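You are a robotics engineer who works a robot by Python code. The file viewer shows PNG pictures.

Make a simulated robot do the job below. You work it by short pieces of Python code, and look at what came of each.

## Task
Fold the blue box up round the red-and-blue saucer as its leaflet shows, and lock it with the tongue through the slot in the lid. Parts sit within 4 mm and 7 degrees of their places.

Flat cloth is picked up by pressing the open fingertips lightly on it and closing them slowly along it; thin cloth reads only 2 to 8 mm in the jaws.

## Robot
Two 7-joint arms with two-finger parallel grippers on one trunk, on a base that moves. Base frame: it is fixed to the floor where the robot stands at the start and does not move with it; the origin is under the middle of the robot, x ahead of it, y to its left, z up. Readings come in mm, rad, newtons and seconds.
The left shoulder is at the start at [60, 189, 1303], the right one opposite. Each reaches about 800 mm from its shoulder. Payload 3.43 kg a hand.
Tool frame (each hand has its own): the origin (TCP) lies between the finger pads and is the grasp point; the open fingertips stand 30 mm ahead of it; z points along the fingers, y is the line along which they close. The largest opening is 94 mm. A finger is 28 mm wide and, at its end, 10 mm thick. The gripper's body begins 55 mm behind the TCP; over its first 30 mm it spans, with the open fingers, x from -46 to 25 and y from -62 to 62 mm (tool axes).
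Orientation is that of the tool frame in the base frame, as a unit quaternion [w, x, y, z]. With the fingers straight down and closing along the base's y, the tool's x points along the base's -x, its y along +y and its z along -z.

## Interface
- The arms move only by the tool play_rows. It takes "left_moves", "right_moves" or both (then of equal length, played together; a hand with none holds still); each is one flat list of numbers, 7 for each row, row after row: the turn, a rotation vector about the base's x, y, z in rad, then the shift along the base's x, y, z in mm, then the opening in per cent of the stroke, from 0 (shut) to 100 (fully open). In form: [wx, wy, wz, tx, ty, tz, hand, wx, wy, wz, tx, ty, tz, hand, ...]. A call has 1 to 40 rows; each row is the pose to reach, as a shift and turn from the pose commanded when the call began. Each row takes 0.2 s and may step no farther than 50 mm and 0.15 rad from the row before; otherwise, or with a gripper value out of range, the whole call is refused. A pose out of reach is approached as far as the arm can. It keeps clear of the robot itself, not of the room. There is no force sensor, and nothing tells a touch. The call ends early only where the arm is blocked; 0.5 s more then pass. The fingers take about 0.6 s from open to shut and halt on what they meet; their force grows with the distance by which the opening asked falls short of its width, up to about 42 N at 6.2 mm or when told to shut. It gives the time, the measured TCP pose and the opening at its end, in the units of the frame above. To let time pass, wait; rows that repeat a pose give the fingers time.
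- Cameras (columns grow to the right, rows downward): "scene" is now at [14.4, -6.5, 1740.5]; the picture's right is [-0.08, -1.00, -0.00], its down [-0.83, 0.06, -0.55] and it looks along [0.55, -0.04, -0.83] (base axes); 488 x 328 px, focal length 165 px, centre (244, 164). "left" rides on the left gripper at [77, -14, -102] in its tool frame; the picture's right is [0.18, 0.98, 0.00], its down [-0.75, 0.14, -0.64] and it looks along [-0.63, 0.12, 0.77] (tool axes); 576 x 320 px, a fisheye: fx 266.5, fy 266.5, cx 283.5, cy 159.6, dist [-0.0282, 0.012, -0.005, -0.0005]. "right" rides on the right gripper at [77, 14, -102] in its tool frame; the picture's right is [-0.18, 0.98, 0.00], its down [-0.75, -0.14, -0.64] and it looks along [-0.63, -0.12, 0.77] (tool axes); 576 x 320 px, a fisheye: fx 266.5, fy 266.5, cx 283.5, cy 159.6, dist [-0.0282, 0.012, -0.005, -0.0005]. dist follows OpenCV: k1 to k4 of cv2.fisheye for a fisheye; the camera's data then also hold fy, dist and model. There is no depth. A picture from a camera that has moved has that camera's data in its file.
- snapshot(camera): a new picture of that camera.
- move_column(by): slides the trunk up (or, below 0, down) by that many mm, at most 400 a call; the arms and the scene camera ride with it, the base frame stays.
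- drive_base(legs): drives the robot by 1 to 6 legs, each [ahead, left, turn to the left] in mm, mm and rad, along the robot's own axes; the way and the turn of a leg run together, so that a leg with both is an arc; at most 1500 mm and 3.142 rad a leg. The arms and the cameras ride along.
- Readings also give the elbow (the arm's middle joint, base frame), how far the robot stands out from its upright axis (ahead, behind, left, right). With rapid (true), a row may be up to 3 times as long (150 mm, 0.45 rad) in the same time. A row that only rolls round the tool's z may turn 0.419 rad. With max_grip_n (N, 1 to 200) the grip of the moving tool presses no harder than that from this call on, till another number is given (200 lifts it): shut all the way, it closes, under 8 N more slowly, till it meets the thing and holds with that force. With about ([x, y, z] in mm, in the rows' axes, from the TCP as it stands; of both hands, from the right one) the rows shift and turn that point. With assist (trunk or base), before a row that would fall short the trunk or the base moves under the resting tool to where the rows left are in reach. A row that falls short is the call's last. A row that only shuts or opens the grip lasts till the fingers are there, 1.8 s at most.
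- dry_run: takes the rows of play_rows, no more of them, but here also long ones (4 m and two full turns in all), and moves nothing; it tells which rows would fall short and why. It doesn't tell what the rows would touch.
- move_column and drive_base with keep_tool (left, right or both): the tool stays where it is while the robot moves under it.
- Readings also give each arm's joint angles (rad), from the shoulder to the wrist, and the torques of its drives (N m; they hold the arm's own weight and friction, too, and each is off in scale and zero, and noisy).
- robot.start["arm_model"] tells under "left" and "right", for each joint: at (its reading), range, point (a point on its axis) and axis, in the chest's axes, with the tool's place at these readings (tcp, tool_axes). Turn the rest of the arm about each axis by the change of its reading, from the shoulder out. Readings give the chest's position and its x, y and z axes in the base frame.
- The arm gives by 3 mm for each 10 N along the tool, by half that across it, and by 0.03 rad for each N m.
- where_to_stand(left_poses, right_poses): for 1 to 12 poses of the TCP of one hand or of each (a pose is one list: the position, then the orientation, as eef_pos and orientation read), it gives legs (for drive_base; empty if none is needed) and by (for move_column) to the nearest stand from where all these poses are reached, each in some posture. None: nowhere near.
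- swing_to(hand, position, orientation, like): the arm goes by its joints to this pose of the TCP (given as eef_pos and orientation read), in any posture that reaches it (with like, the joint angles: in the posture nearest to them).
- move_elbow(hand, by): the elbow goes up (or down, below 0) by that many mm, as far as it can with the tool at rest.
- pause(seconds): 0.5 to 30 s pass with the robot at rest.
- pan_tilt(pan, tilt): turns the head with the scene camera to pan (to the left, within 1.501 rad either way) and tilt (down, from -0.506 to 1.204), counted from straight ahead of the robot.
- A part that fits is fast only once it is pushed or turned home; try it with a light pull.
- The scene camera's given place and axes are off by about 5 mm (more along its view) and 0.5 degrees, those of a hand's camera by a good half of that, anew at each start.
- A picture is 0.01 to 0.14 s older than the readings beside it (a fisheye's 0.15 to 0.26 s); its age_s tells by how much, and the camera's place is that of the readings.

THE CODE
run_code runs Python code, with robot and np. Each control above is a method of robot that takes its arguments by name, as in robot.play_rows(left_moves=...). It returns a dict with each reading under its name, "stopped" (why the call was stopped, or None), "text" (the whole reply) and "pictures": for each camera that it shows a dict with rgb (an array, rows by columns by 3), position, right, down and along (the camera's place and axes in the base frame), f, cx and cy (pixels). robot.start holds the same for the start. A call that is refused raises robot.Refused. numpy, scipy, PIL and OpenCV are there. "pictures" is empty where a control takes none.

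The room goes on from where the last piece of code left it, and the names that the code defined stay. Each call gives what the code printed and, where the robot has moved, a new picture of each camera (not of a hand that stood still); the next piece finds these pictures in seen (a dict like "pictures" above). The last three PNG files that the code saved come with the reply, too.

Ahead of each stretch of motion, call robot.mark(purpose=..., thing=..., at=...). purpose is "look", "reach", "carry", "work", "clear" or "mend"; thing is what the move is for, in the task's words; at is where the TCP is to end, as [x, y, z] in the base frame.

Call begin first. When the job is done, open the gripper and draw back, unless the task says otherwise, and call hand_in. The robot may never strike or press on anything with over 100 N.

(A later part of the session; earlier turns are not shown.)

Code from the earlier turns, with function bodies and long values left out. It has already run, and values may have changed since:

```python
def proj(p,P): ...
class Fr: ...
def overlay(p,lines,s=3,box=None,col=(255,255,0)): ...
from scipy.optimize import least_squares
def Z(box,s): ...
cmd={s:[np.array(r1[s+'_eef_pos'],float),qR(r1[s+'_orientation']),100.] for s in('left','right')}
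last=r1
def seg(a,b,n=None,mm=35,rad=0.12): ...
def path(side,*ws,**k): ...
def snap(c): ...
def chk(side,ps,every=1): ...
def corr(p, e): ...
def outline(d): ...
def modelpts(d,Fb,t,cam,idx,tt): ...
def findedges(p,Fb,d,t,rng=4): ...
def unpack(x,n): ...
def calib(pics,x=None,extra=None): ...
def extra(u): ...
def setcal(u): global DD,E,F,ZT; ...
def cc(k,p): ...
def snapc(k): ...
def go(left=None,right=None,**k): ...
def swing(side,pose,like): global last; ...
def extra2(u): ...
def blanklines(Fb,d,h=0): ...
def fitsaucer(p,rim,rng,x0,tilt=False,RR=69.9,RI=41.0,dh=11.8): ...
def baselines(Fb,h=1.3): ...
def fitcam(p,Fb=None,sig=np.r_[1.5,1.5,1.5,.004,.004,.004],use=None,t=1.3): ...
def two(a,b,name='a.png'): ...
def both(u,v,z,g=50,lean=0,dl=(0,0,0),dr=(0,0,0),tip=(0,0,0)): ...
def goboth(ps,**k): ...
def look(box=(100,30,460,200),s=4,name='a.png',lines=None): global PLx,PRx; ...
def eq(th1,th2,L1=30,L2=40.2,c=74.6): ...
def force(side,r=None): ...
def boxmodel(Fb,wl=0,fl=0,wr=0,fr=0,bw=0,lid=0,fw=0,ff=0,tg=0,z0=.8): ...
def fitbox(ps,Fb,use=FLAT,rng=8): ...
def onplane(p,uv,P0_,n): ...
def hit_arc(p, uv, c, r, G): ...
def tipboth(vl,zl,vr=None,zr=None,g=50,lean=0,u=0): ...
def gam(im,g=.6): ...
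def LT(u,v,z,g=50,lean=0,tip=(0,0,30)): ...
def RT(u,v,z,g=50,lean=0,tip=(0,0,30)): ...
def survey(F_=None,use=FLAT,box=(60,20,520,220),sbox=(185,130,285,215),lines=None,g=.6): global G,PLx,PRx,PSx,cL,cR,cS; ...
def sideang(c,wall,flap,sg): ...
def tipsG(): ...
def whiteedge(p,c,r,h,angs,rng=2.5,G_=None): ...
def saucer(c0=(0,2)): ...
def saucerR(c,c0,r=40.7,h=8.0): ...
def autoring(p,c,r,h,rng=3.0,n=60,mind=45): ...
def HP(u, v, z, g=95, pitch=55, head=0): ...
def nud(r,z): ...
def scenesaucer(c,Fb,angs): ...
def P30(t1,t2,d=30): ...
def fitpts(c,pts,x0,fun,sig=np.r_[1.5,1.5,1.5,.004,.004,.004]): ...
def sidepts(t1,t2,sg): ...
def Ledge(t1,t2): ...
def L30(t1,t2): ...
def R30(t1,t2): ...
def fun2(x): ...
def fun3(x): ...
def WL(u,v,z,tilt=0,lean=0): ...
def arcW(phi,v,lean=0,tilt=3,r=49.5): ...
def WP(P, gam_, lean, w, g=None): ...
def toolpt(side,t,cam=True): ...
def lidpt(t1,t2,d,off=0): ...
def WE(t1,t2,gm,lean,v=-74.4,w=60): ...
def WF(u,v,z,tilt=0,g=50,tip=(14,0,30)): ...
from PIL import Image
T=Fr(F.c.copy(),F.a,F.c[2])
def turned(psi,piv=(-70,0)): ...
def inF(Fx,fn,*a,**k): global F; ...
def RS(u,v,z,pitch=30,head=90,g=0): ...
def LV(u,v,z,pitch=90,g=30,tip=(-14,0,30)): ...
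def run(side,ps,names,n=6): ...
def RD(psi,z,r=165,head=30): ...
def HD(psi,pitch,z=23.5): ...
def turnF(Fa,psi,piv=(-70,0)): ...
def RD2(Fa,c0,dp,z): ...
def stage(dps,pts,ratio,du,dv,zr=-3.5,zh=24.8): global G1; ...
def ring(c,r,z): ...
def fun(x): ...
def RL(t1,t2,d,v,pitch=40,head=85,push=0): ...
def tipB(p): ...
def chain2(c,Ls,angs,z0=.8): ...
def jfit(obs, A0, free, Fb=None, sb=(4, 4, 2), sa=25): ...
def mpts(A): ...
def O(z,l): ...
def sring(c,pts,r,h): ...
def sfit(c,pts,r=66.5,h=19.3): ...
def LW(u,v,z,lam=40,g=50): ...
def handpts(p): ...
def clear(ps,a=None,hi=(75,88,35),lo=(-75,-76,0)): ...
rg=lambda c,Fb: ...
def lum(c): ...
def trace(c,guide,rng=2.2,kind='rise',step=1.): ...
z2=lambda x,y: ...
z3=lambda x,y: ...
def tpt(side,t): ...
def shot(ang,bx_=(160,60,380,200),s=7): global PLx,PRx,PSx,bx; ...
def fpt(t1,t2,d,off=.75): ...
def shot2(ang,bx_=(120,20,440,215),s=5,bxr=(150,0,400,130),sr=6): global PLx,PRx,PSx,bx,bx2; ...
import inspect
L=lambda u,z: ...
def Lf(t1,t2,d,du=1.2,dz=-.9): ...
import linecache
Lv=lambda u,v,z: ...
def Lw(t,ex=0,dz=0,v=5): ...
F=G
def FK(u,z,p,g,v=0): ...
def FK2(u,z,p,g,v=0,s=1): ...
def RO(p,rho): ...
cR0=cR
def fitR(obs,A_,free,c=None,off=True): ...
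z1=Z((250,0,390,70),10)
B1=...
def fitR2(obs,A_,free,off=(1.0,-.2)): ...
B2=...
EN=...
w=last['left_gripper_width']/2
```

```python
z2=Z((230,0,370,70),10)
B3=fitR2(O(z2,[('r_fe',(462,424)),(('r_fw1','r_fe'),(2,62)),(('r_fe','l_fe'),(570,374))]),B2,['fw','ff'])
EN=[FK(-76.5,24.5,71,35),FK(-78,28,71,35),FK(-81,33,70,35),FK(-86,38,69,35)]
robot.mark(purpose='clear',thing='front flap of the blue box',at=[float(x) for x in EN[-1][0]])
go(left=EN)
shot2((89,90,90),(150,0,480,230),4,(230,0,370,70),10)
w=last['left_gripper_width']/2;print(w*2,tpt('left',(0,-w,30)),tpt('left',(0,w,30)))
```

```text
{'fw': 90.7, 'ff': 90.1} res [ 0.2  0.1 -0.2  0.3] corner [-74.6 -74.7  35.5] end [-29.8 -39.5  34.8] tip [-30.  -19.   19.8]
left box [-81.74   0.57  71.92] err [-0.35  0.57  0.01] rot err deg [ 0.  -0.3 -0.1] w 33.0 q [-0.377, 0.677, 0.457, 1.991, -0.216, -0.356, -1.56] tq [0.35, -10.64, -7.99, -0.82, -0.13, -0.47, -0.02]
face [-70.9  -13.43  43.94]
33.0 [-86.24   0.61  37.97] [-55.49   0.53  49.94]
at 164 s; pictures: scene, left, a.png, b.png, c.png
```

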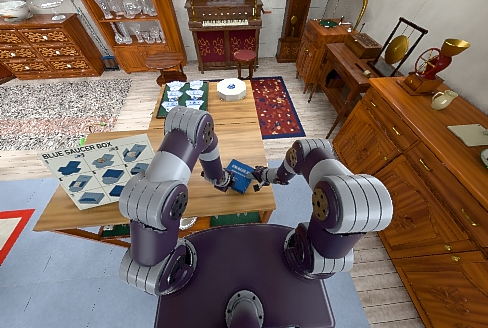

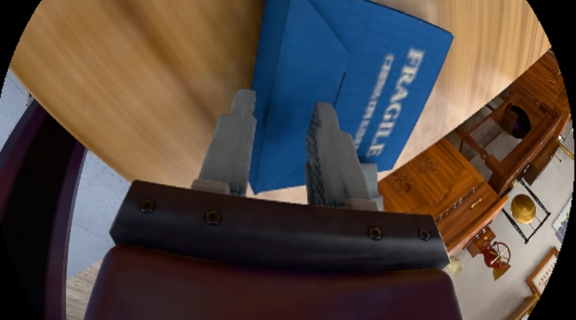

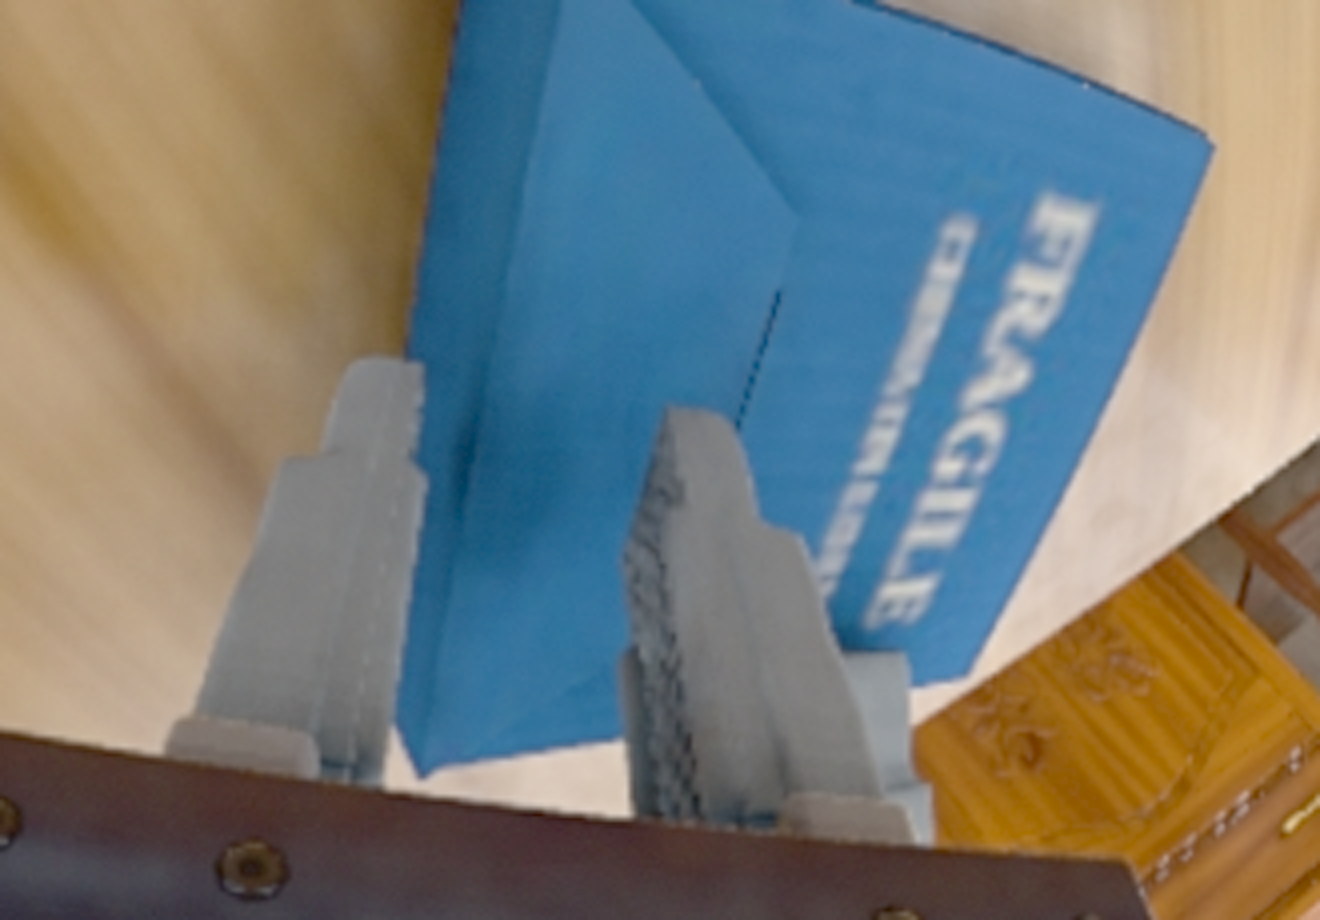

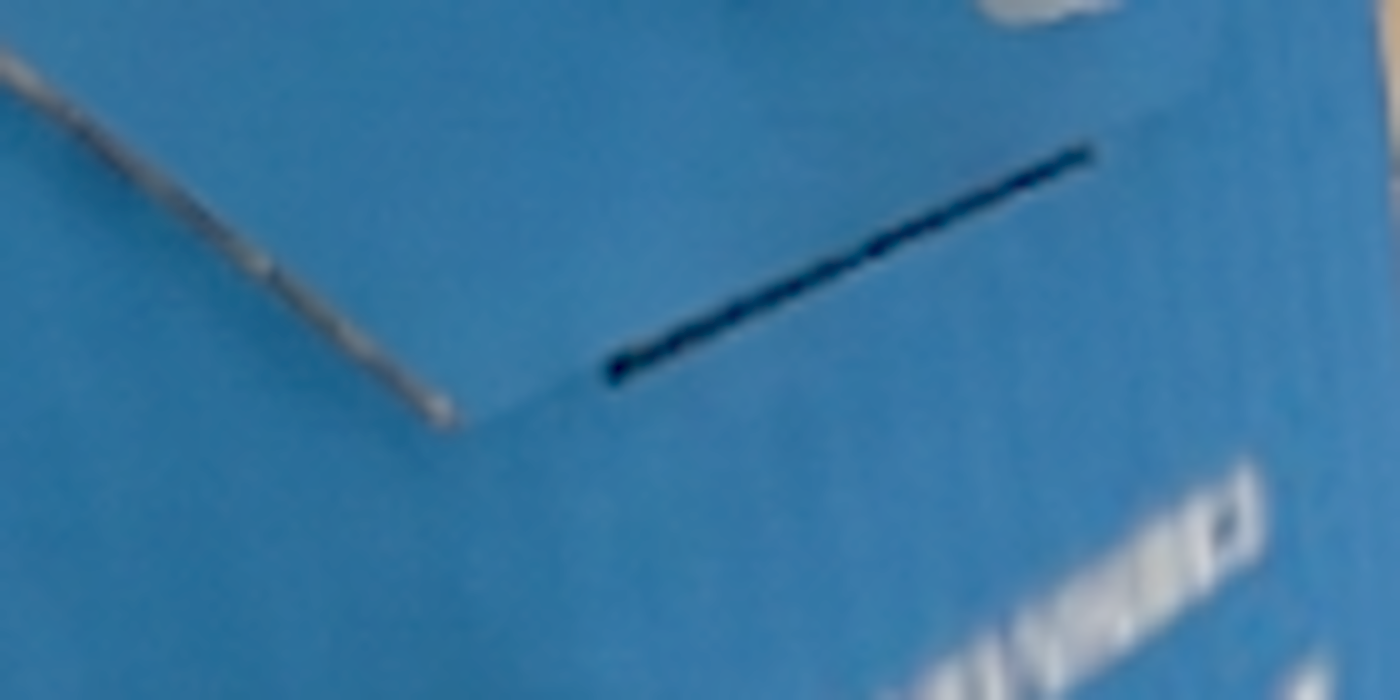

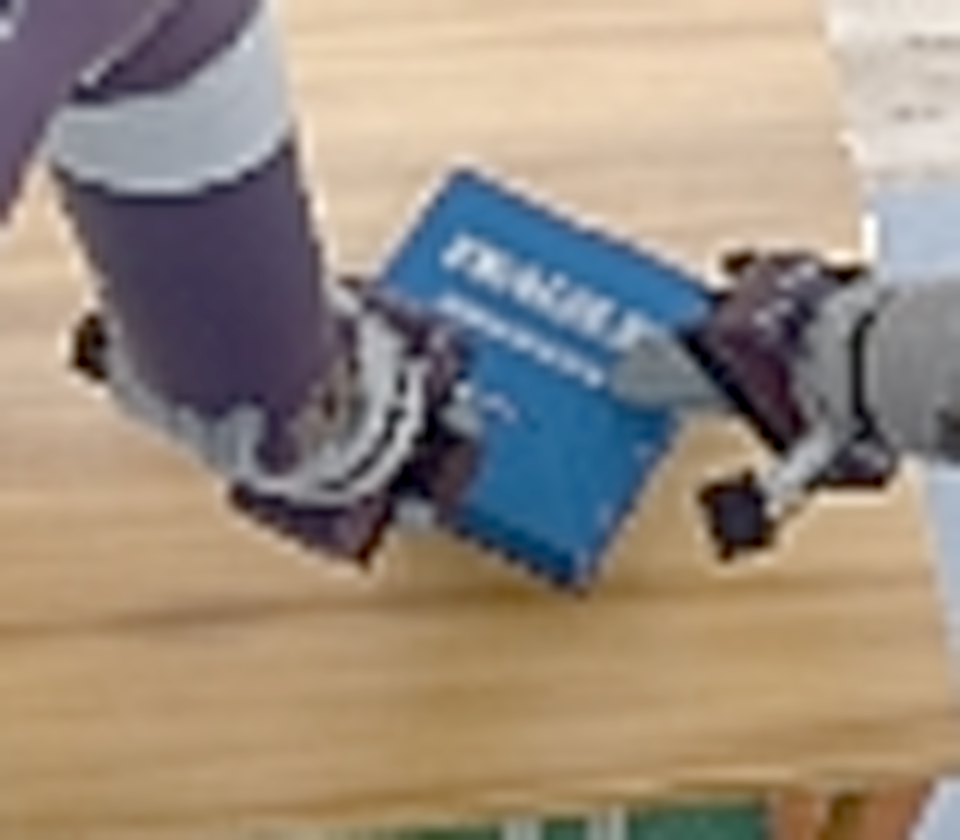

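```python
r0=cmd['right']
RU=[[r0[0]+F.D((0,dv,dz)),r0[1],0.] for dv,dz in((0,3),(0,6),(0,9),(-2,14),(-8,20),(-18,26))]
robot.mark(purpose='clear',thing='lid of the blue box',at=[float(x) for x in RU[-1][0]])
go(right=RU)
shot2((89,90,90),(150,0,480,230),4,(130,0,420,200),5)
```

```text
right box [  8.3  -91.68  79.82] err [-1.88  1.27  1.24] rot err deg [ 0.   0.1 -0.3] w 0.0 q [0.073, 0.185, 1.484, 1.264, 1.932, 0.71, -1.299] tq [-0.13, -5.19, -8.44, -2.01, 0.06, 0.9, 0.0]
face [-70.19 -13.05  43.66]
at 166 s; pictures: scene, right, a.png, b.png, c.png
```

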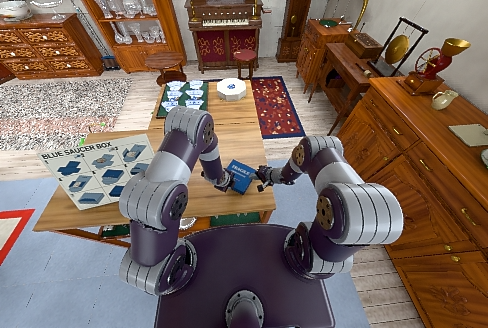

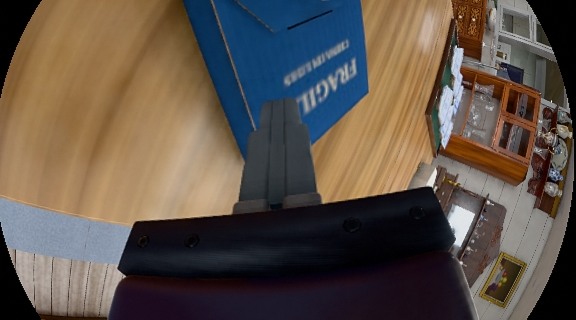

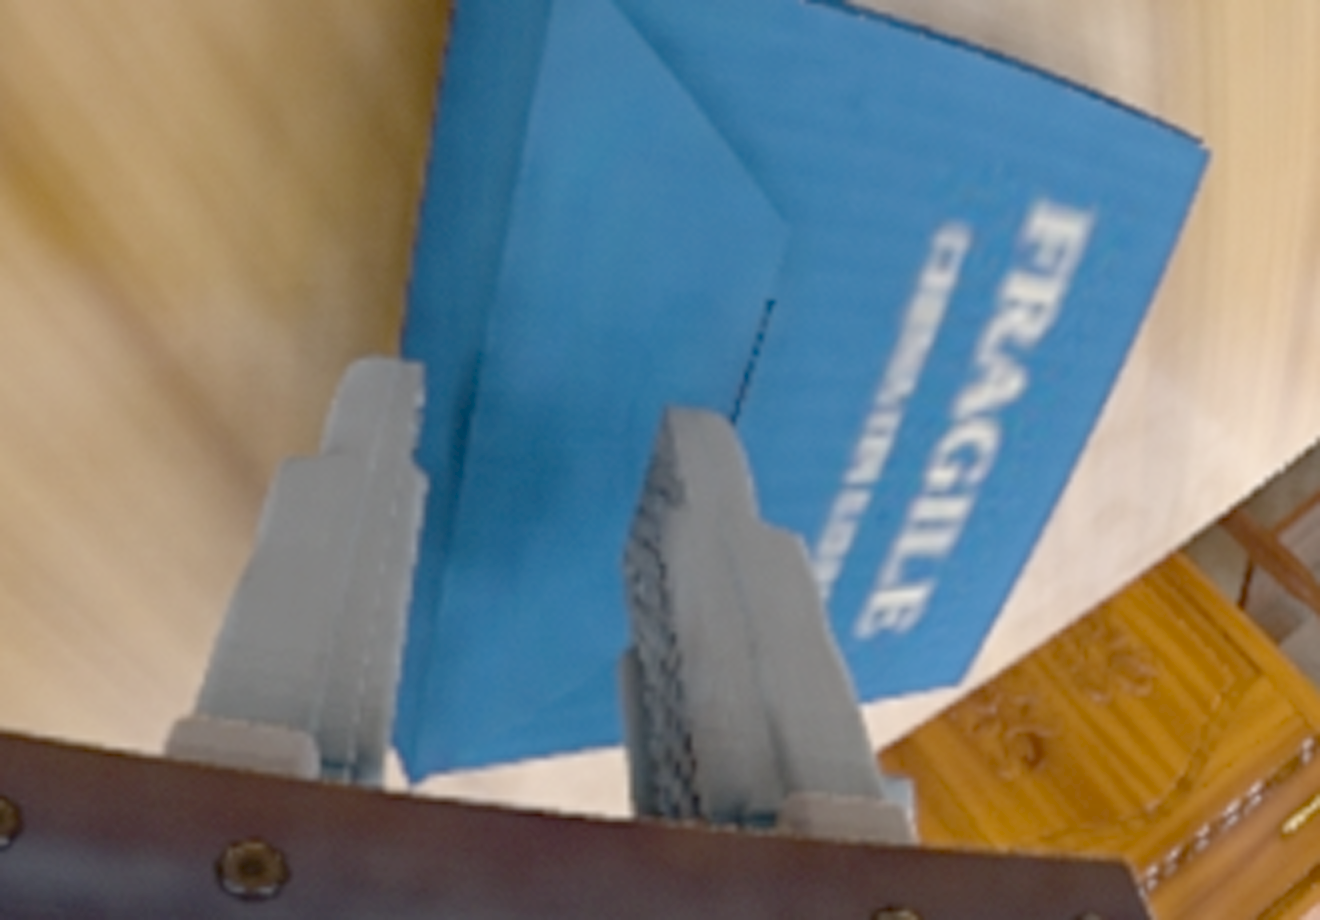

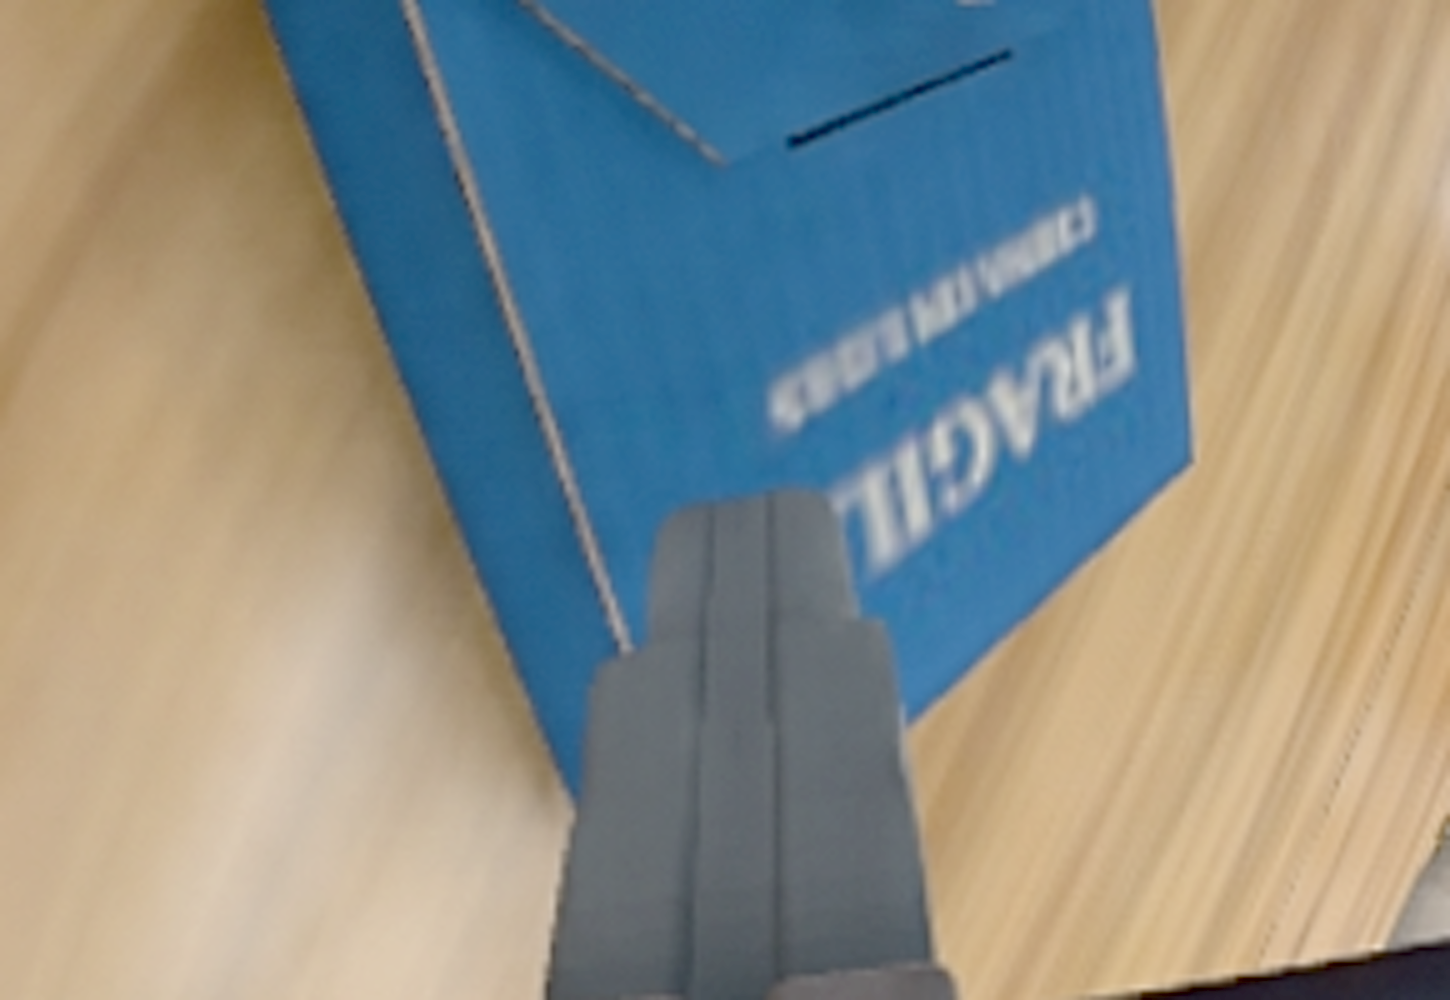

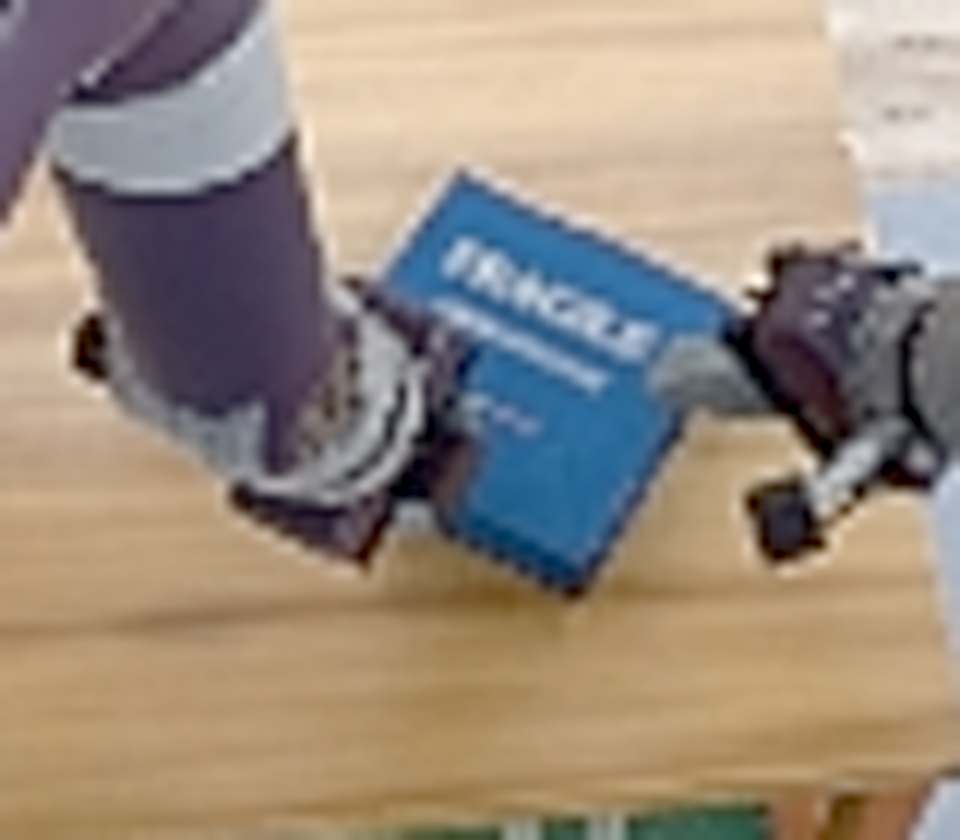

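```python
import re
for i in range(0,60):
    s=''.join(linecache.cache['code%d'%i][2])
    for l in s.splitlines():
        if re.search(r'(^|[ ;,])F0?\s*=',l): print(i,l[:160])
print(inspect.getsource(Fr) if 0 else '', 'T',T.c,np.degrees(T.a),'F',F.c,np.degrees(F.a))
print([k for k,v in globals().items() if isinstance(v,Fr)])
for k,v in list(globals().items()):
    if isinstance(v,Fr): print(k,np.round(v.c,1),round(np.degrees(v.a),1))
```

```text
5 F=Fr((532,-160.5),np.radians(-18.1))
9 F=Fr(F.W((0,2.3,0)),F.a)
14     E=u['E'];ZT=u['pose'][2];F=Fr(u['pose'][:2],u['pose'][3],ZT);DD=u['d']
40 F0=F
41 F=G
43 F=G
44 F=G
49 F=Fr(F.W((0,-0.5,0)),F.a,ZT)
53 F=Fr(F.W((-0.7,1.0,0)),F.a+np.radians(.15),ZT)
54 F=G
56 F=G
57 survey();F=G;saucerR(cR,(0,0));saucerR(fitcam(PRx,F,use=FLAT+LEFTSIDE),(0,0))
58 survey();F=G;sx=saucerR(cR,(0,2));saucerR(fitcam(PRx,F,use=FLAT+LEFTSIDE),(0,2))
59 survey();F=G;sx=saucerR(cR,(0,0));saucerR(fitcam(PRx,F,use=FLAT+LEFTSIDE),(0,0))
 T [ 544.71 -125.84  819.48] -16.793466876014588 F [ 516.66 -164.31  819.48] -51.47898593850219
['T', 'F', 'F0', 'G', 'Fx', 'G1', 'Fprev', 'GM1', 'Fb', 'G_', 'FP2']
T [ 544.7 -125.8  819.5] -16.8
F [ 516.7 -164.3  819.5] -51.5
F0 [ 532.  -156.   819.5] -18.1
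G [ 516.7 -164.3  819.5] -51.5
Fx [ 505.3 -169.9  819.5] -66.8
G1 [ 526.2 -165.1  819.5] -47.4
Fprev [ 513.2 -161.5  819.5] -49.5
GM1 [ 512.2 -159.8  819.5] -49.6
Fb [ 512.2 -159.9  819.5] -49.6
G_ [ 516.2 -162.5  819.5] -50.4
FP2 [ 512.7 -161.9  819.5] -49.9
at 166 s; pictures: none, as the robot has not moved
```

```python
r0=cmd['right']; print(F.B(r0[0]+r0[1].apply((0,0,30))),[np.round(F.B(F.W((0,0,0))+r0[1].apply(e)),2) for e in np.eye(3)])
def RQ(u,v,z,g=0): return [F.W((u,v,z))-r0[1].apply((0,0,30.)),r0[1],float(g)]
pr=path('right',RQ(40,-90,52),RQ(68,-98,32),RQ(73,-93,14),mm=22)
LE=FK(-125,95,62,100,v=70)
pl=seg(cmd['left'],FK(-95,55,67,50,v=12),n=2)+seg(FK(-95,55,67,50,v=12),LE,n=len(pr)-2)
chk('right',pr,2);chk('left',pl,2)
robot.mark(purpose='mend',thing='blue box (turn it back as it lay)',at=[float(x) for x in pr[-1][0]])
go(left=pl,right=pr)
shot2((89,90,90),(150,0,520,230),4,(130,0,450,220),5)
```

```text
[ 11.17 -71.39  57.73] [array([-1.  ,  0.05,  0.  ]), array([0.03, 0.69, 0.72]), array([ 0.03,  0.72, -0.69])]
right 0 0.0 [0.14, 0.24, 1.44, 1.24, 1.86, 0.72, -1.28]
right 2 0.0 [0.22, 0.37, 1.38, 1.16, 1.75, 0.73, -1.24]
right 4 0.0 [0.23, 0.54, 1.32, 1.04, 1.72, 0.73, -1.23]
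left 0 0.0 [-0.36, 0.65, 0.45, 2.02, -0.24, -0.36, -1.55]
left 2 0.0 [-0.27, 0.57, 0.43, 2.09, -0.37, -0.38, -1.52]
left 4 0.0 [-0.12, 0.51, 0.36, 2.17, -0.6, -0.39, -1.44]
left box [-96.32  70.08 144.32] err [1.26 0.08 0.76] rot err deg [ 0.2 -0.1 -0.2] w 93.5 q [-0.112, 0.483, 0.382, 2.164, -0.588, -0.396, -1.447] tq [0.22, -9.82, -7.68, -1.18, -0.03, -0.64, -0.03]
right box [  70.71 -113.63   34.42] err [-1.3   0.93 -0.42] rot err deg [ 0.   0.1 -0.3] w 0.0 q [0.225, 0.525, 1.337, 1.031, 1.73, 0.733, -1.229] tq [0.06, -7.06, -7.71, -1.89, 0.17, 0.89, -0.01]
face [-82.25  56.1  117.81]
at 168 s; pictures: scene, right, left, a.png, b.png, c.png
```

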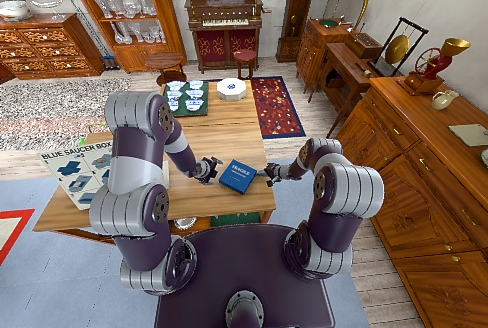

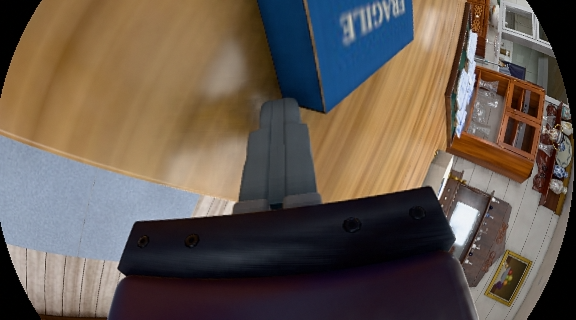

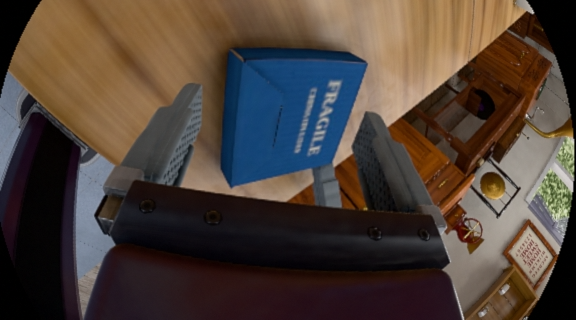

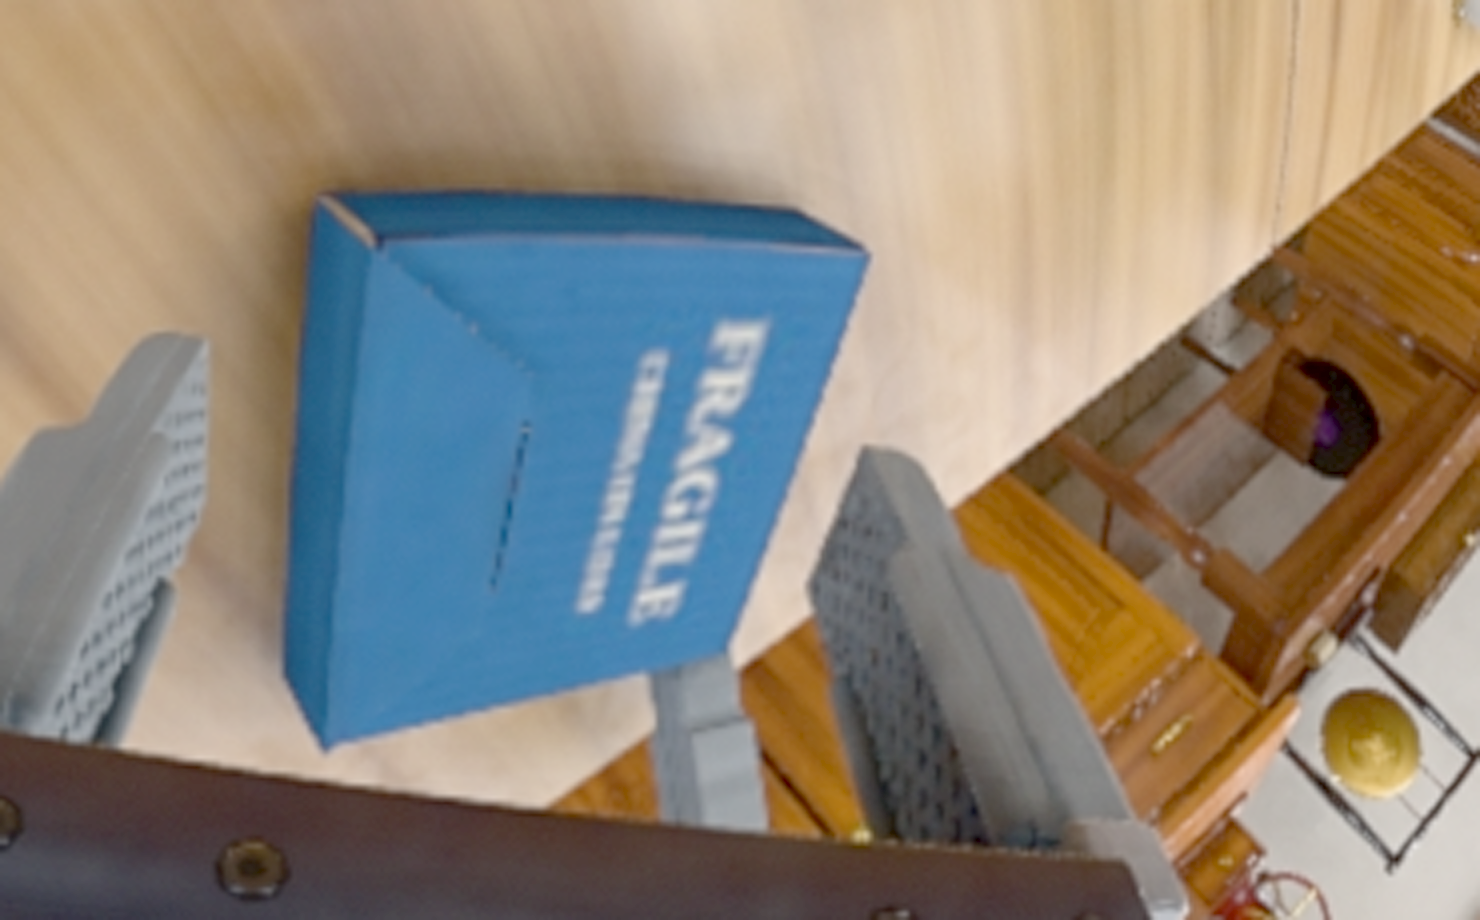

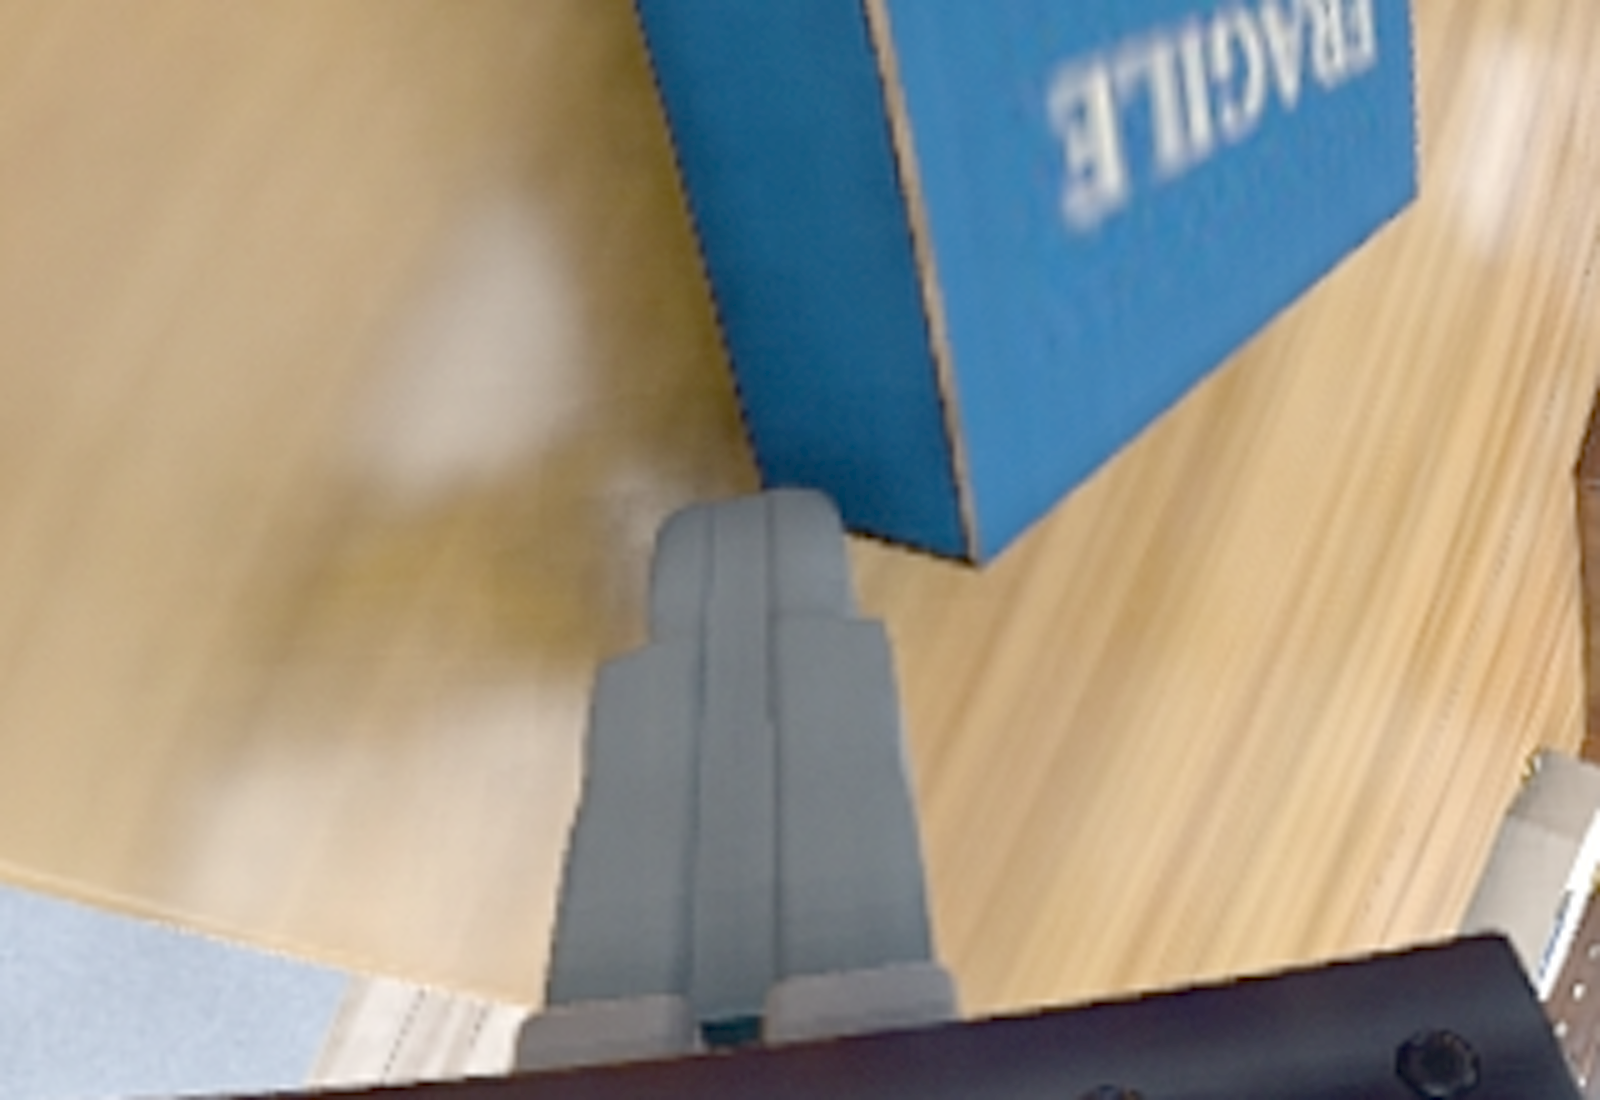

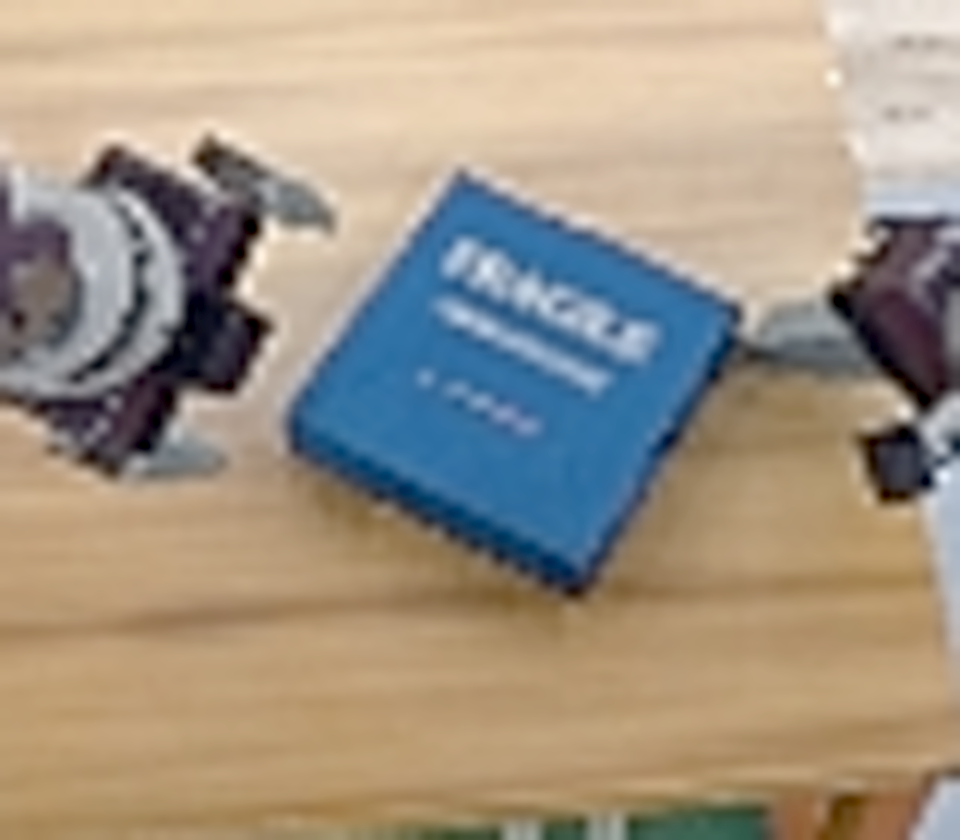

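```python
p=np.array([77.5,-82.5]);pr=[RQ(76,-87,13),RQ(*p,12.5)]
for i in range(8):
    a=np.radians(28-2.3*(i+.5));p=p+9*np.array([np.sin(a),np.cos(a)]);pr.append(RQ(*p,12.5))
print(p);chk('right',pr,3)
robot.mark(purpose='mend',thing='blue box (turn it back as it lay)',at=[float(x) for x in pr[-1][0]])
go(right=pr)
shot2((89,90,90),(150,0,520,230),4,(130,0,450,220),5)
```

```text
[100.61 -14.63]
right 0 0.0 [0.22, 0.55, 1.32, 1.01, 1.72, 0.73, -1.21]
right 3 0.0 [0.17, 0.61, 1.27, 0.97, 1.73, 0.71, -1.15]
right 6 0.0 [0.12, 0.67, 1.2, 0.93, 1.73, 0.69, -1.09]
right 9 0.0 [0.07, 0.73, 1.14, 0.89, 1.73, 0.66, -1.02]
right box [ 99.49 -36.21  34.52] err [-0.12 -0.02  1.18] rot err deg [ 0.   0.1 -0.3] w 0.0 q [0.059, 0.709, 1.154, 0.89, 1.731, 0.66, -1.025] tq [0.04, -8.1, -8.67, -2.77, 0.25, 0.84, -0.04]
face [-82.19  56.32 118.48]
at 171 s; pictures: scene, right, a.png, b.png, c.png
```

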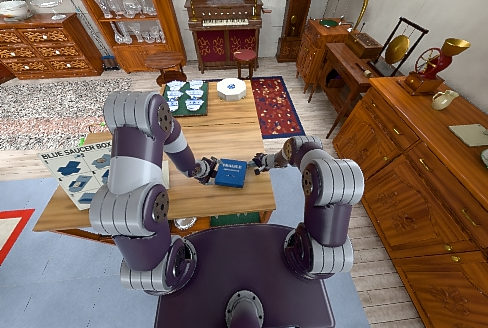

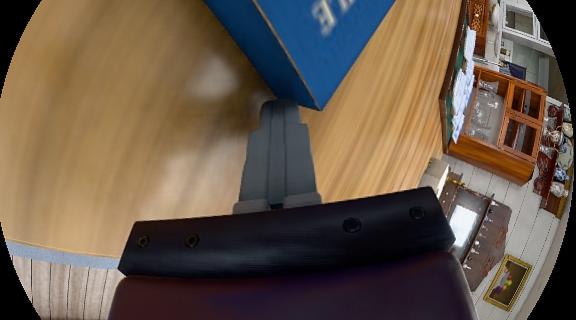

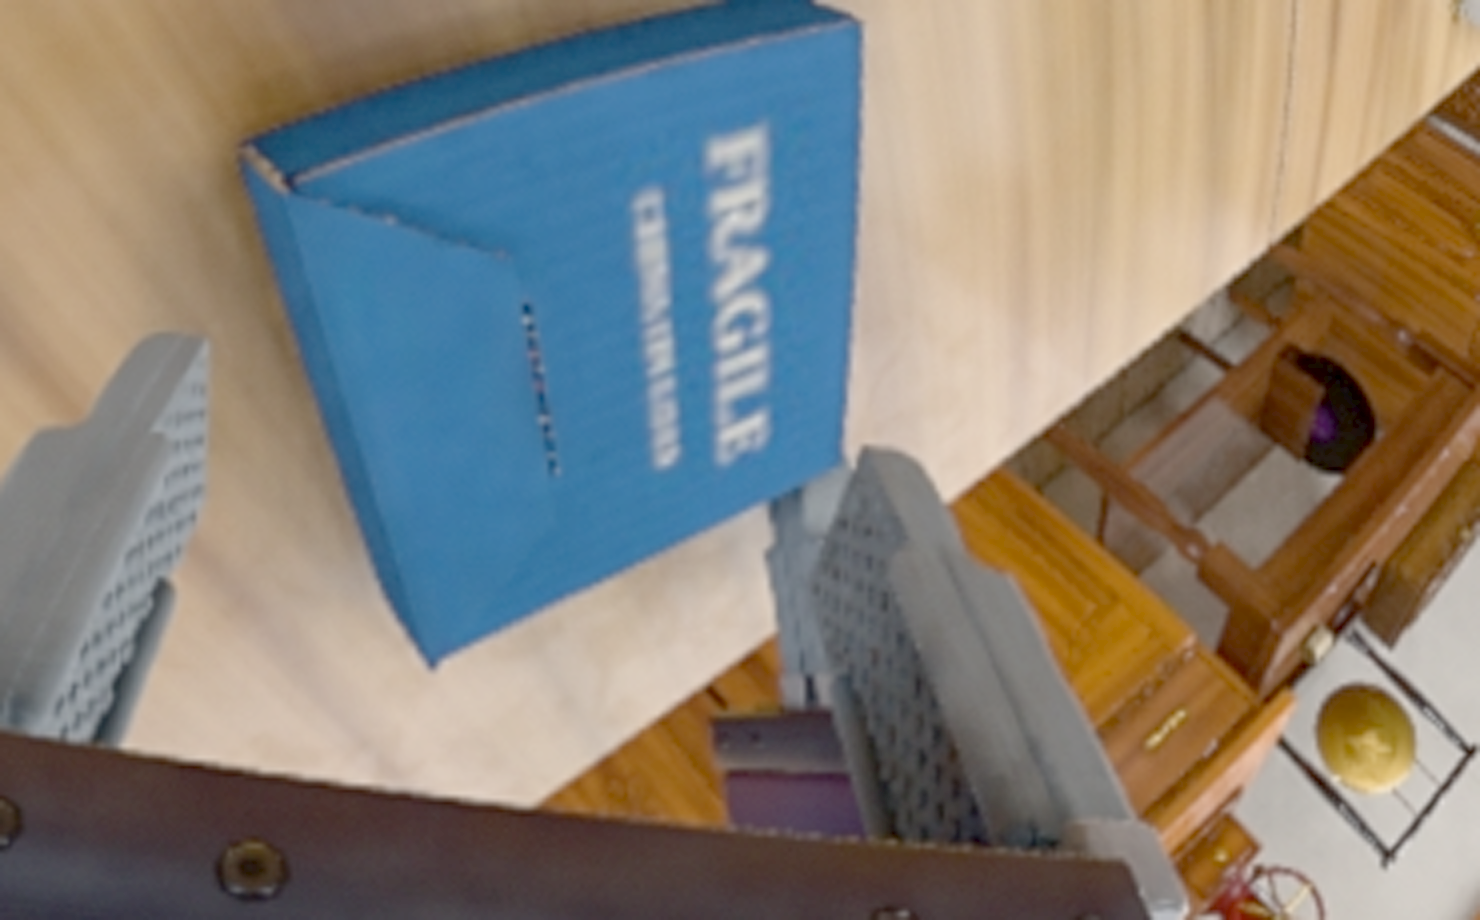

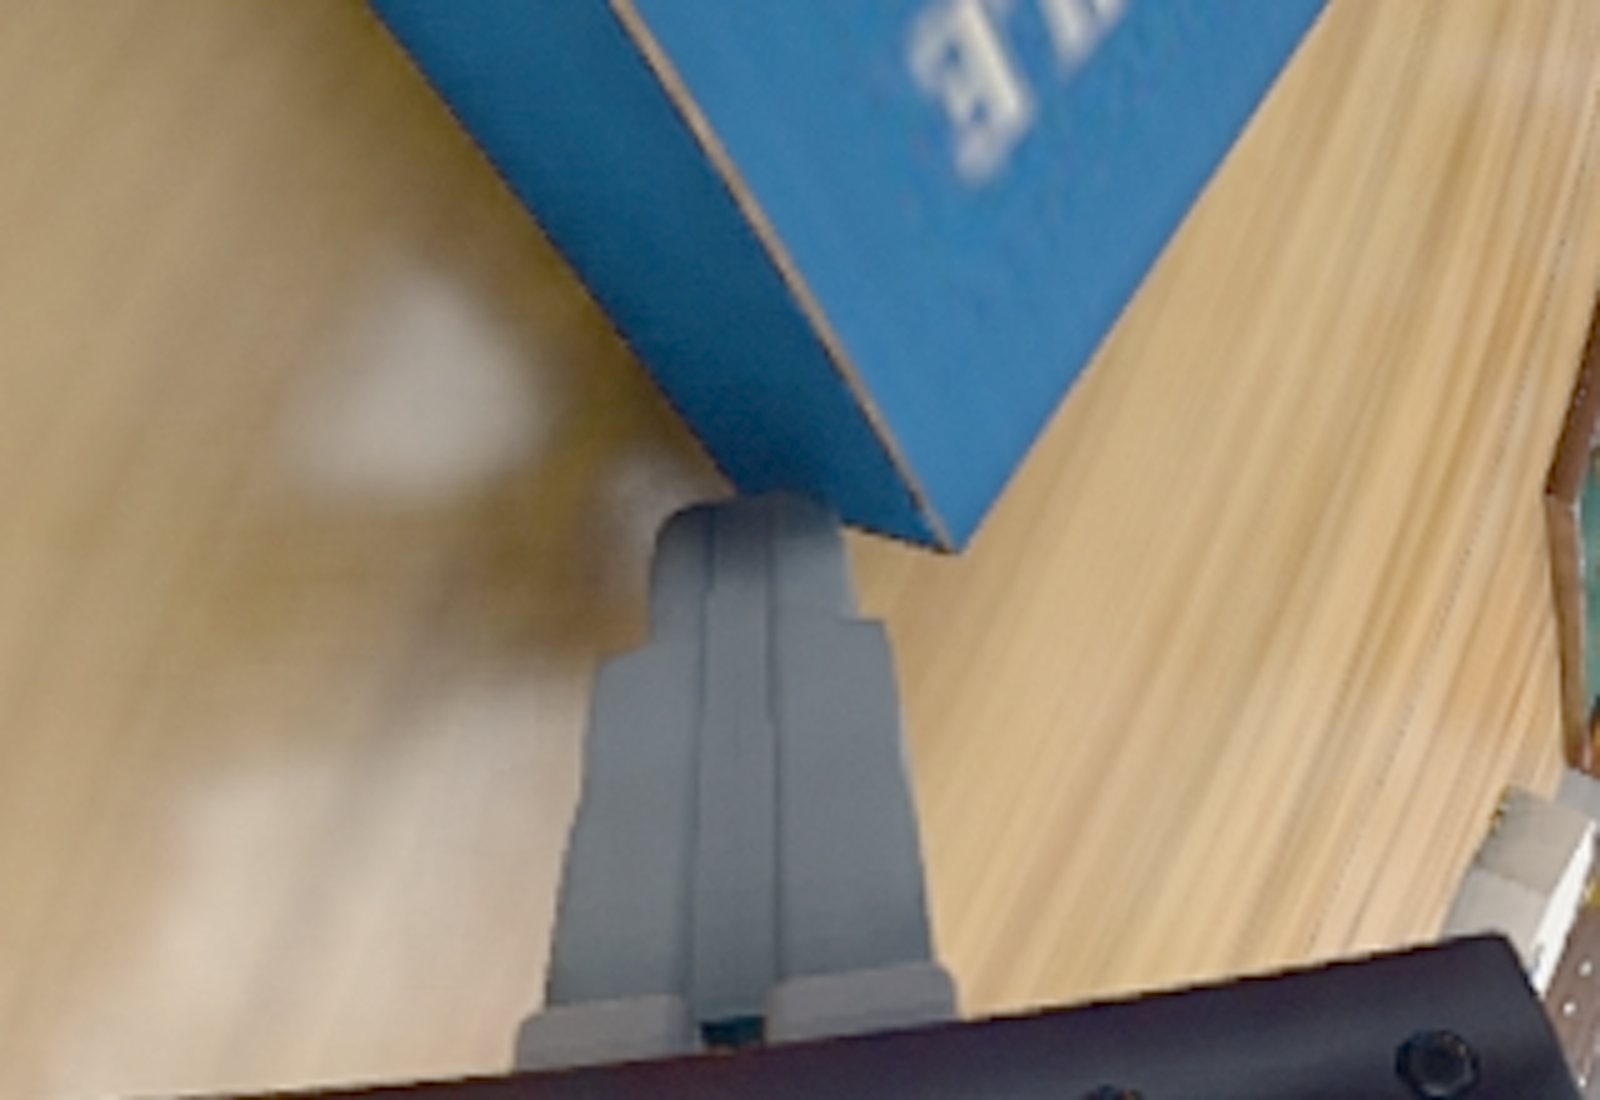

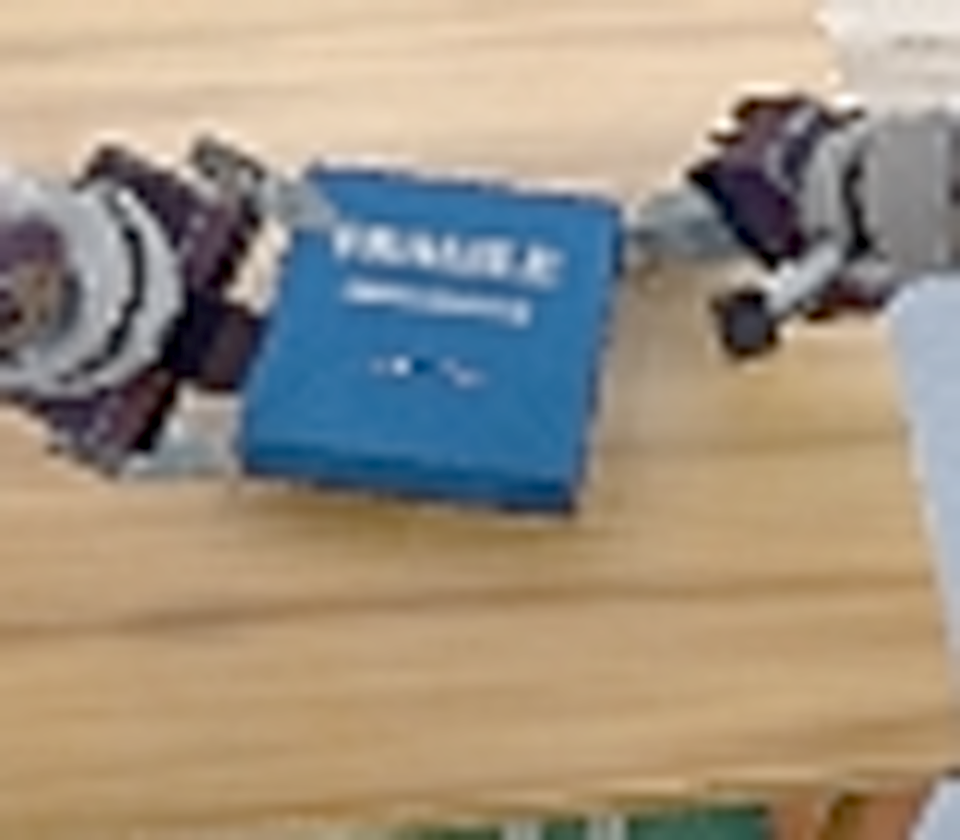

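```python
pr=[RQ(100,-26,18),RQ(92,-48,38),RQ(75,-74,66,25),RQ(55,-100,96,60),RQ(38,-122,122,100),RQ(30,-132,134,100)]
pl=seg(cmd['left'],FK(-125,130,62,100,v=125),n=len(pr))
robot.mark(purpose='clear',thing='blue box',at=[float(x) for x in pr[-1][0]])
go(left=pl,right=pr)
PLx,PRx,PSx=snapc('left'),snapc('right'),snapc('scene')
bx=(190,20,390,190);bx2=(170,0,400,170)
Image.fromarray(gam(overlay(PLx,[],7,bx),.55)).save('a.png')
Image.fromarray(gam(overlay(PRx,[],7,bx2),.6)).save('b.png')
Image.fromarray(gam(overlay(PSx,[],12,(195,145,275,215)),.7)).save('c.png')
```

```text
left box [-97.57 124.88 179.32] err [ 0.02 -0.12  0.76] rot err deg [-0.3 -0.3 -0.2] w 93.5 q [0.052, 0.538, 0.134, 2.204, -1.131, -0.325, -1.038] tq [0.39, -9.97, -7.8, -2.15, 0.09, -0.58, -0.07]
right box [  27.87 -155.57  156.12] err [-1.15 -2.01  1.28] rot err deg [-0.3  0.1  0. ] w 94.1 q [0.316, -0.07, 1.342, 1.55, 1.557, 0.752, -1.121] tq [0.11, -4.72, -8.94, -1.9, 0.2, 0.86, -0.01]
at 173 s; pictures: scene, right, left, a.png, b.png, c.png
```

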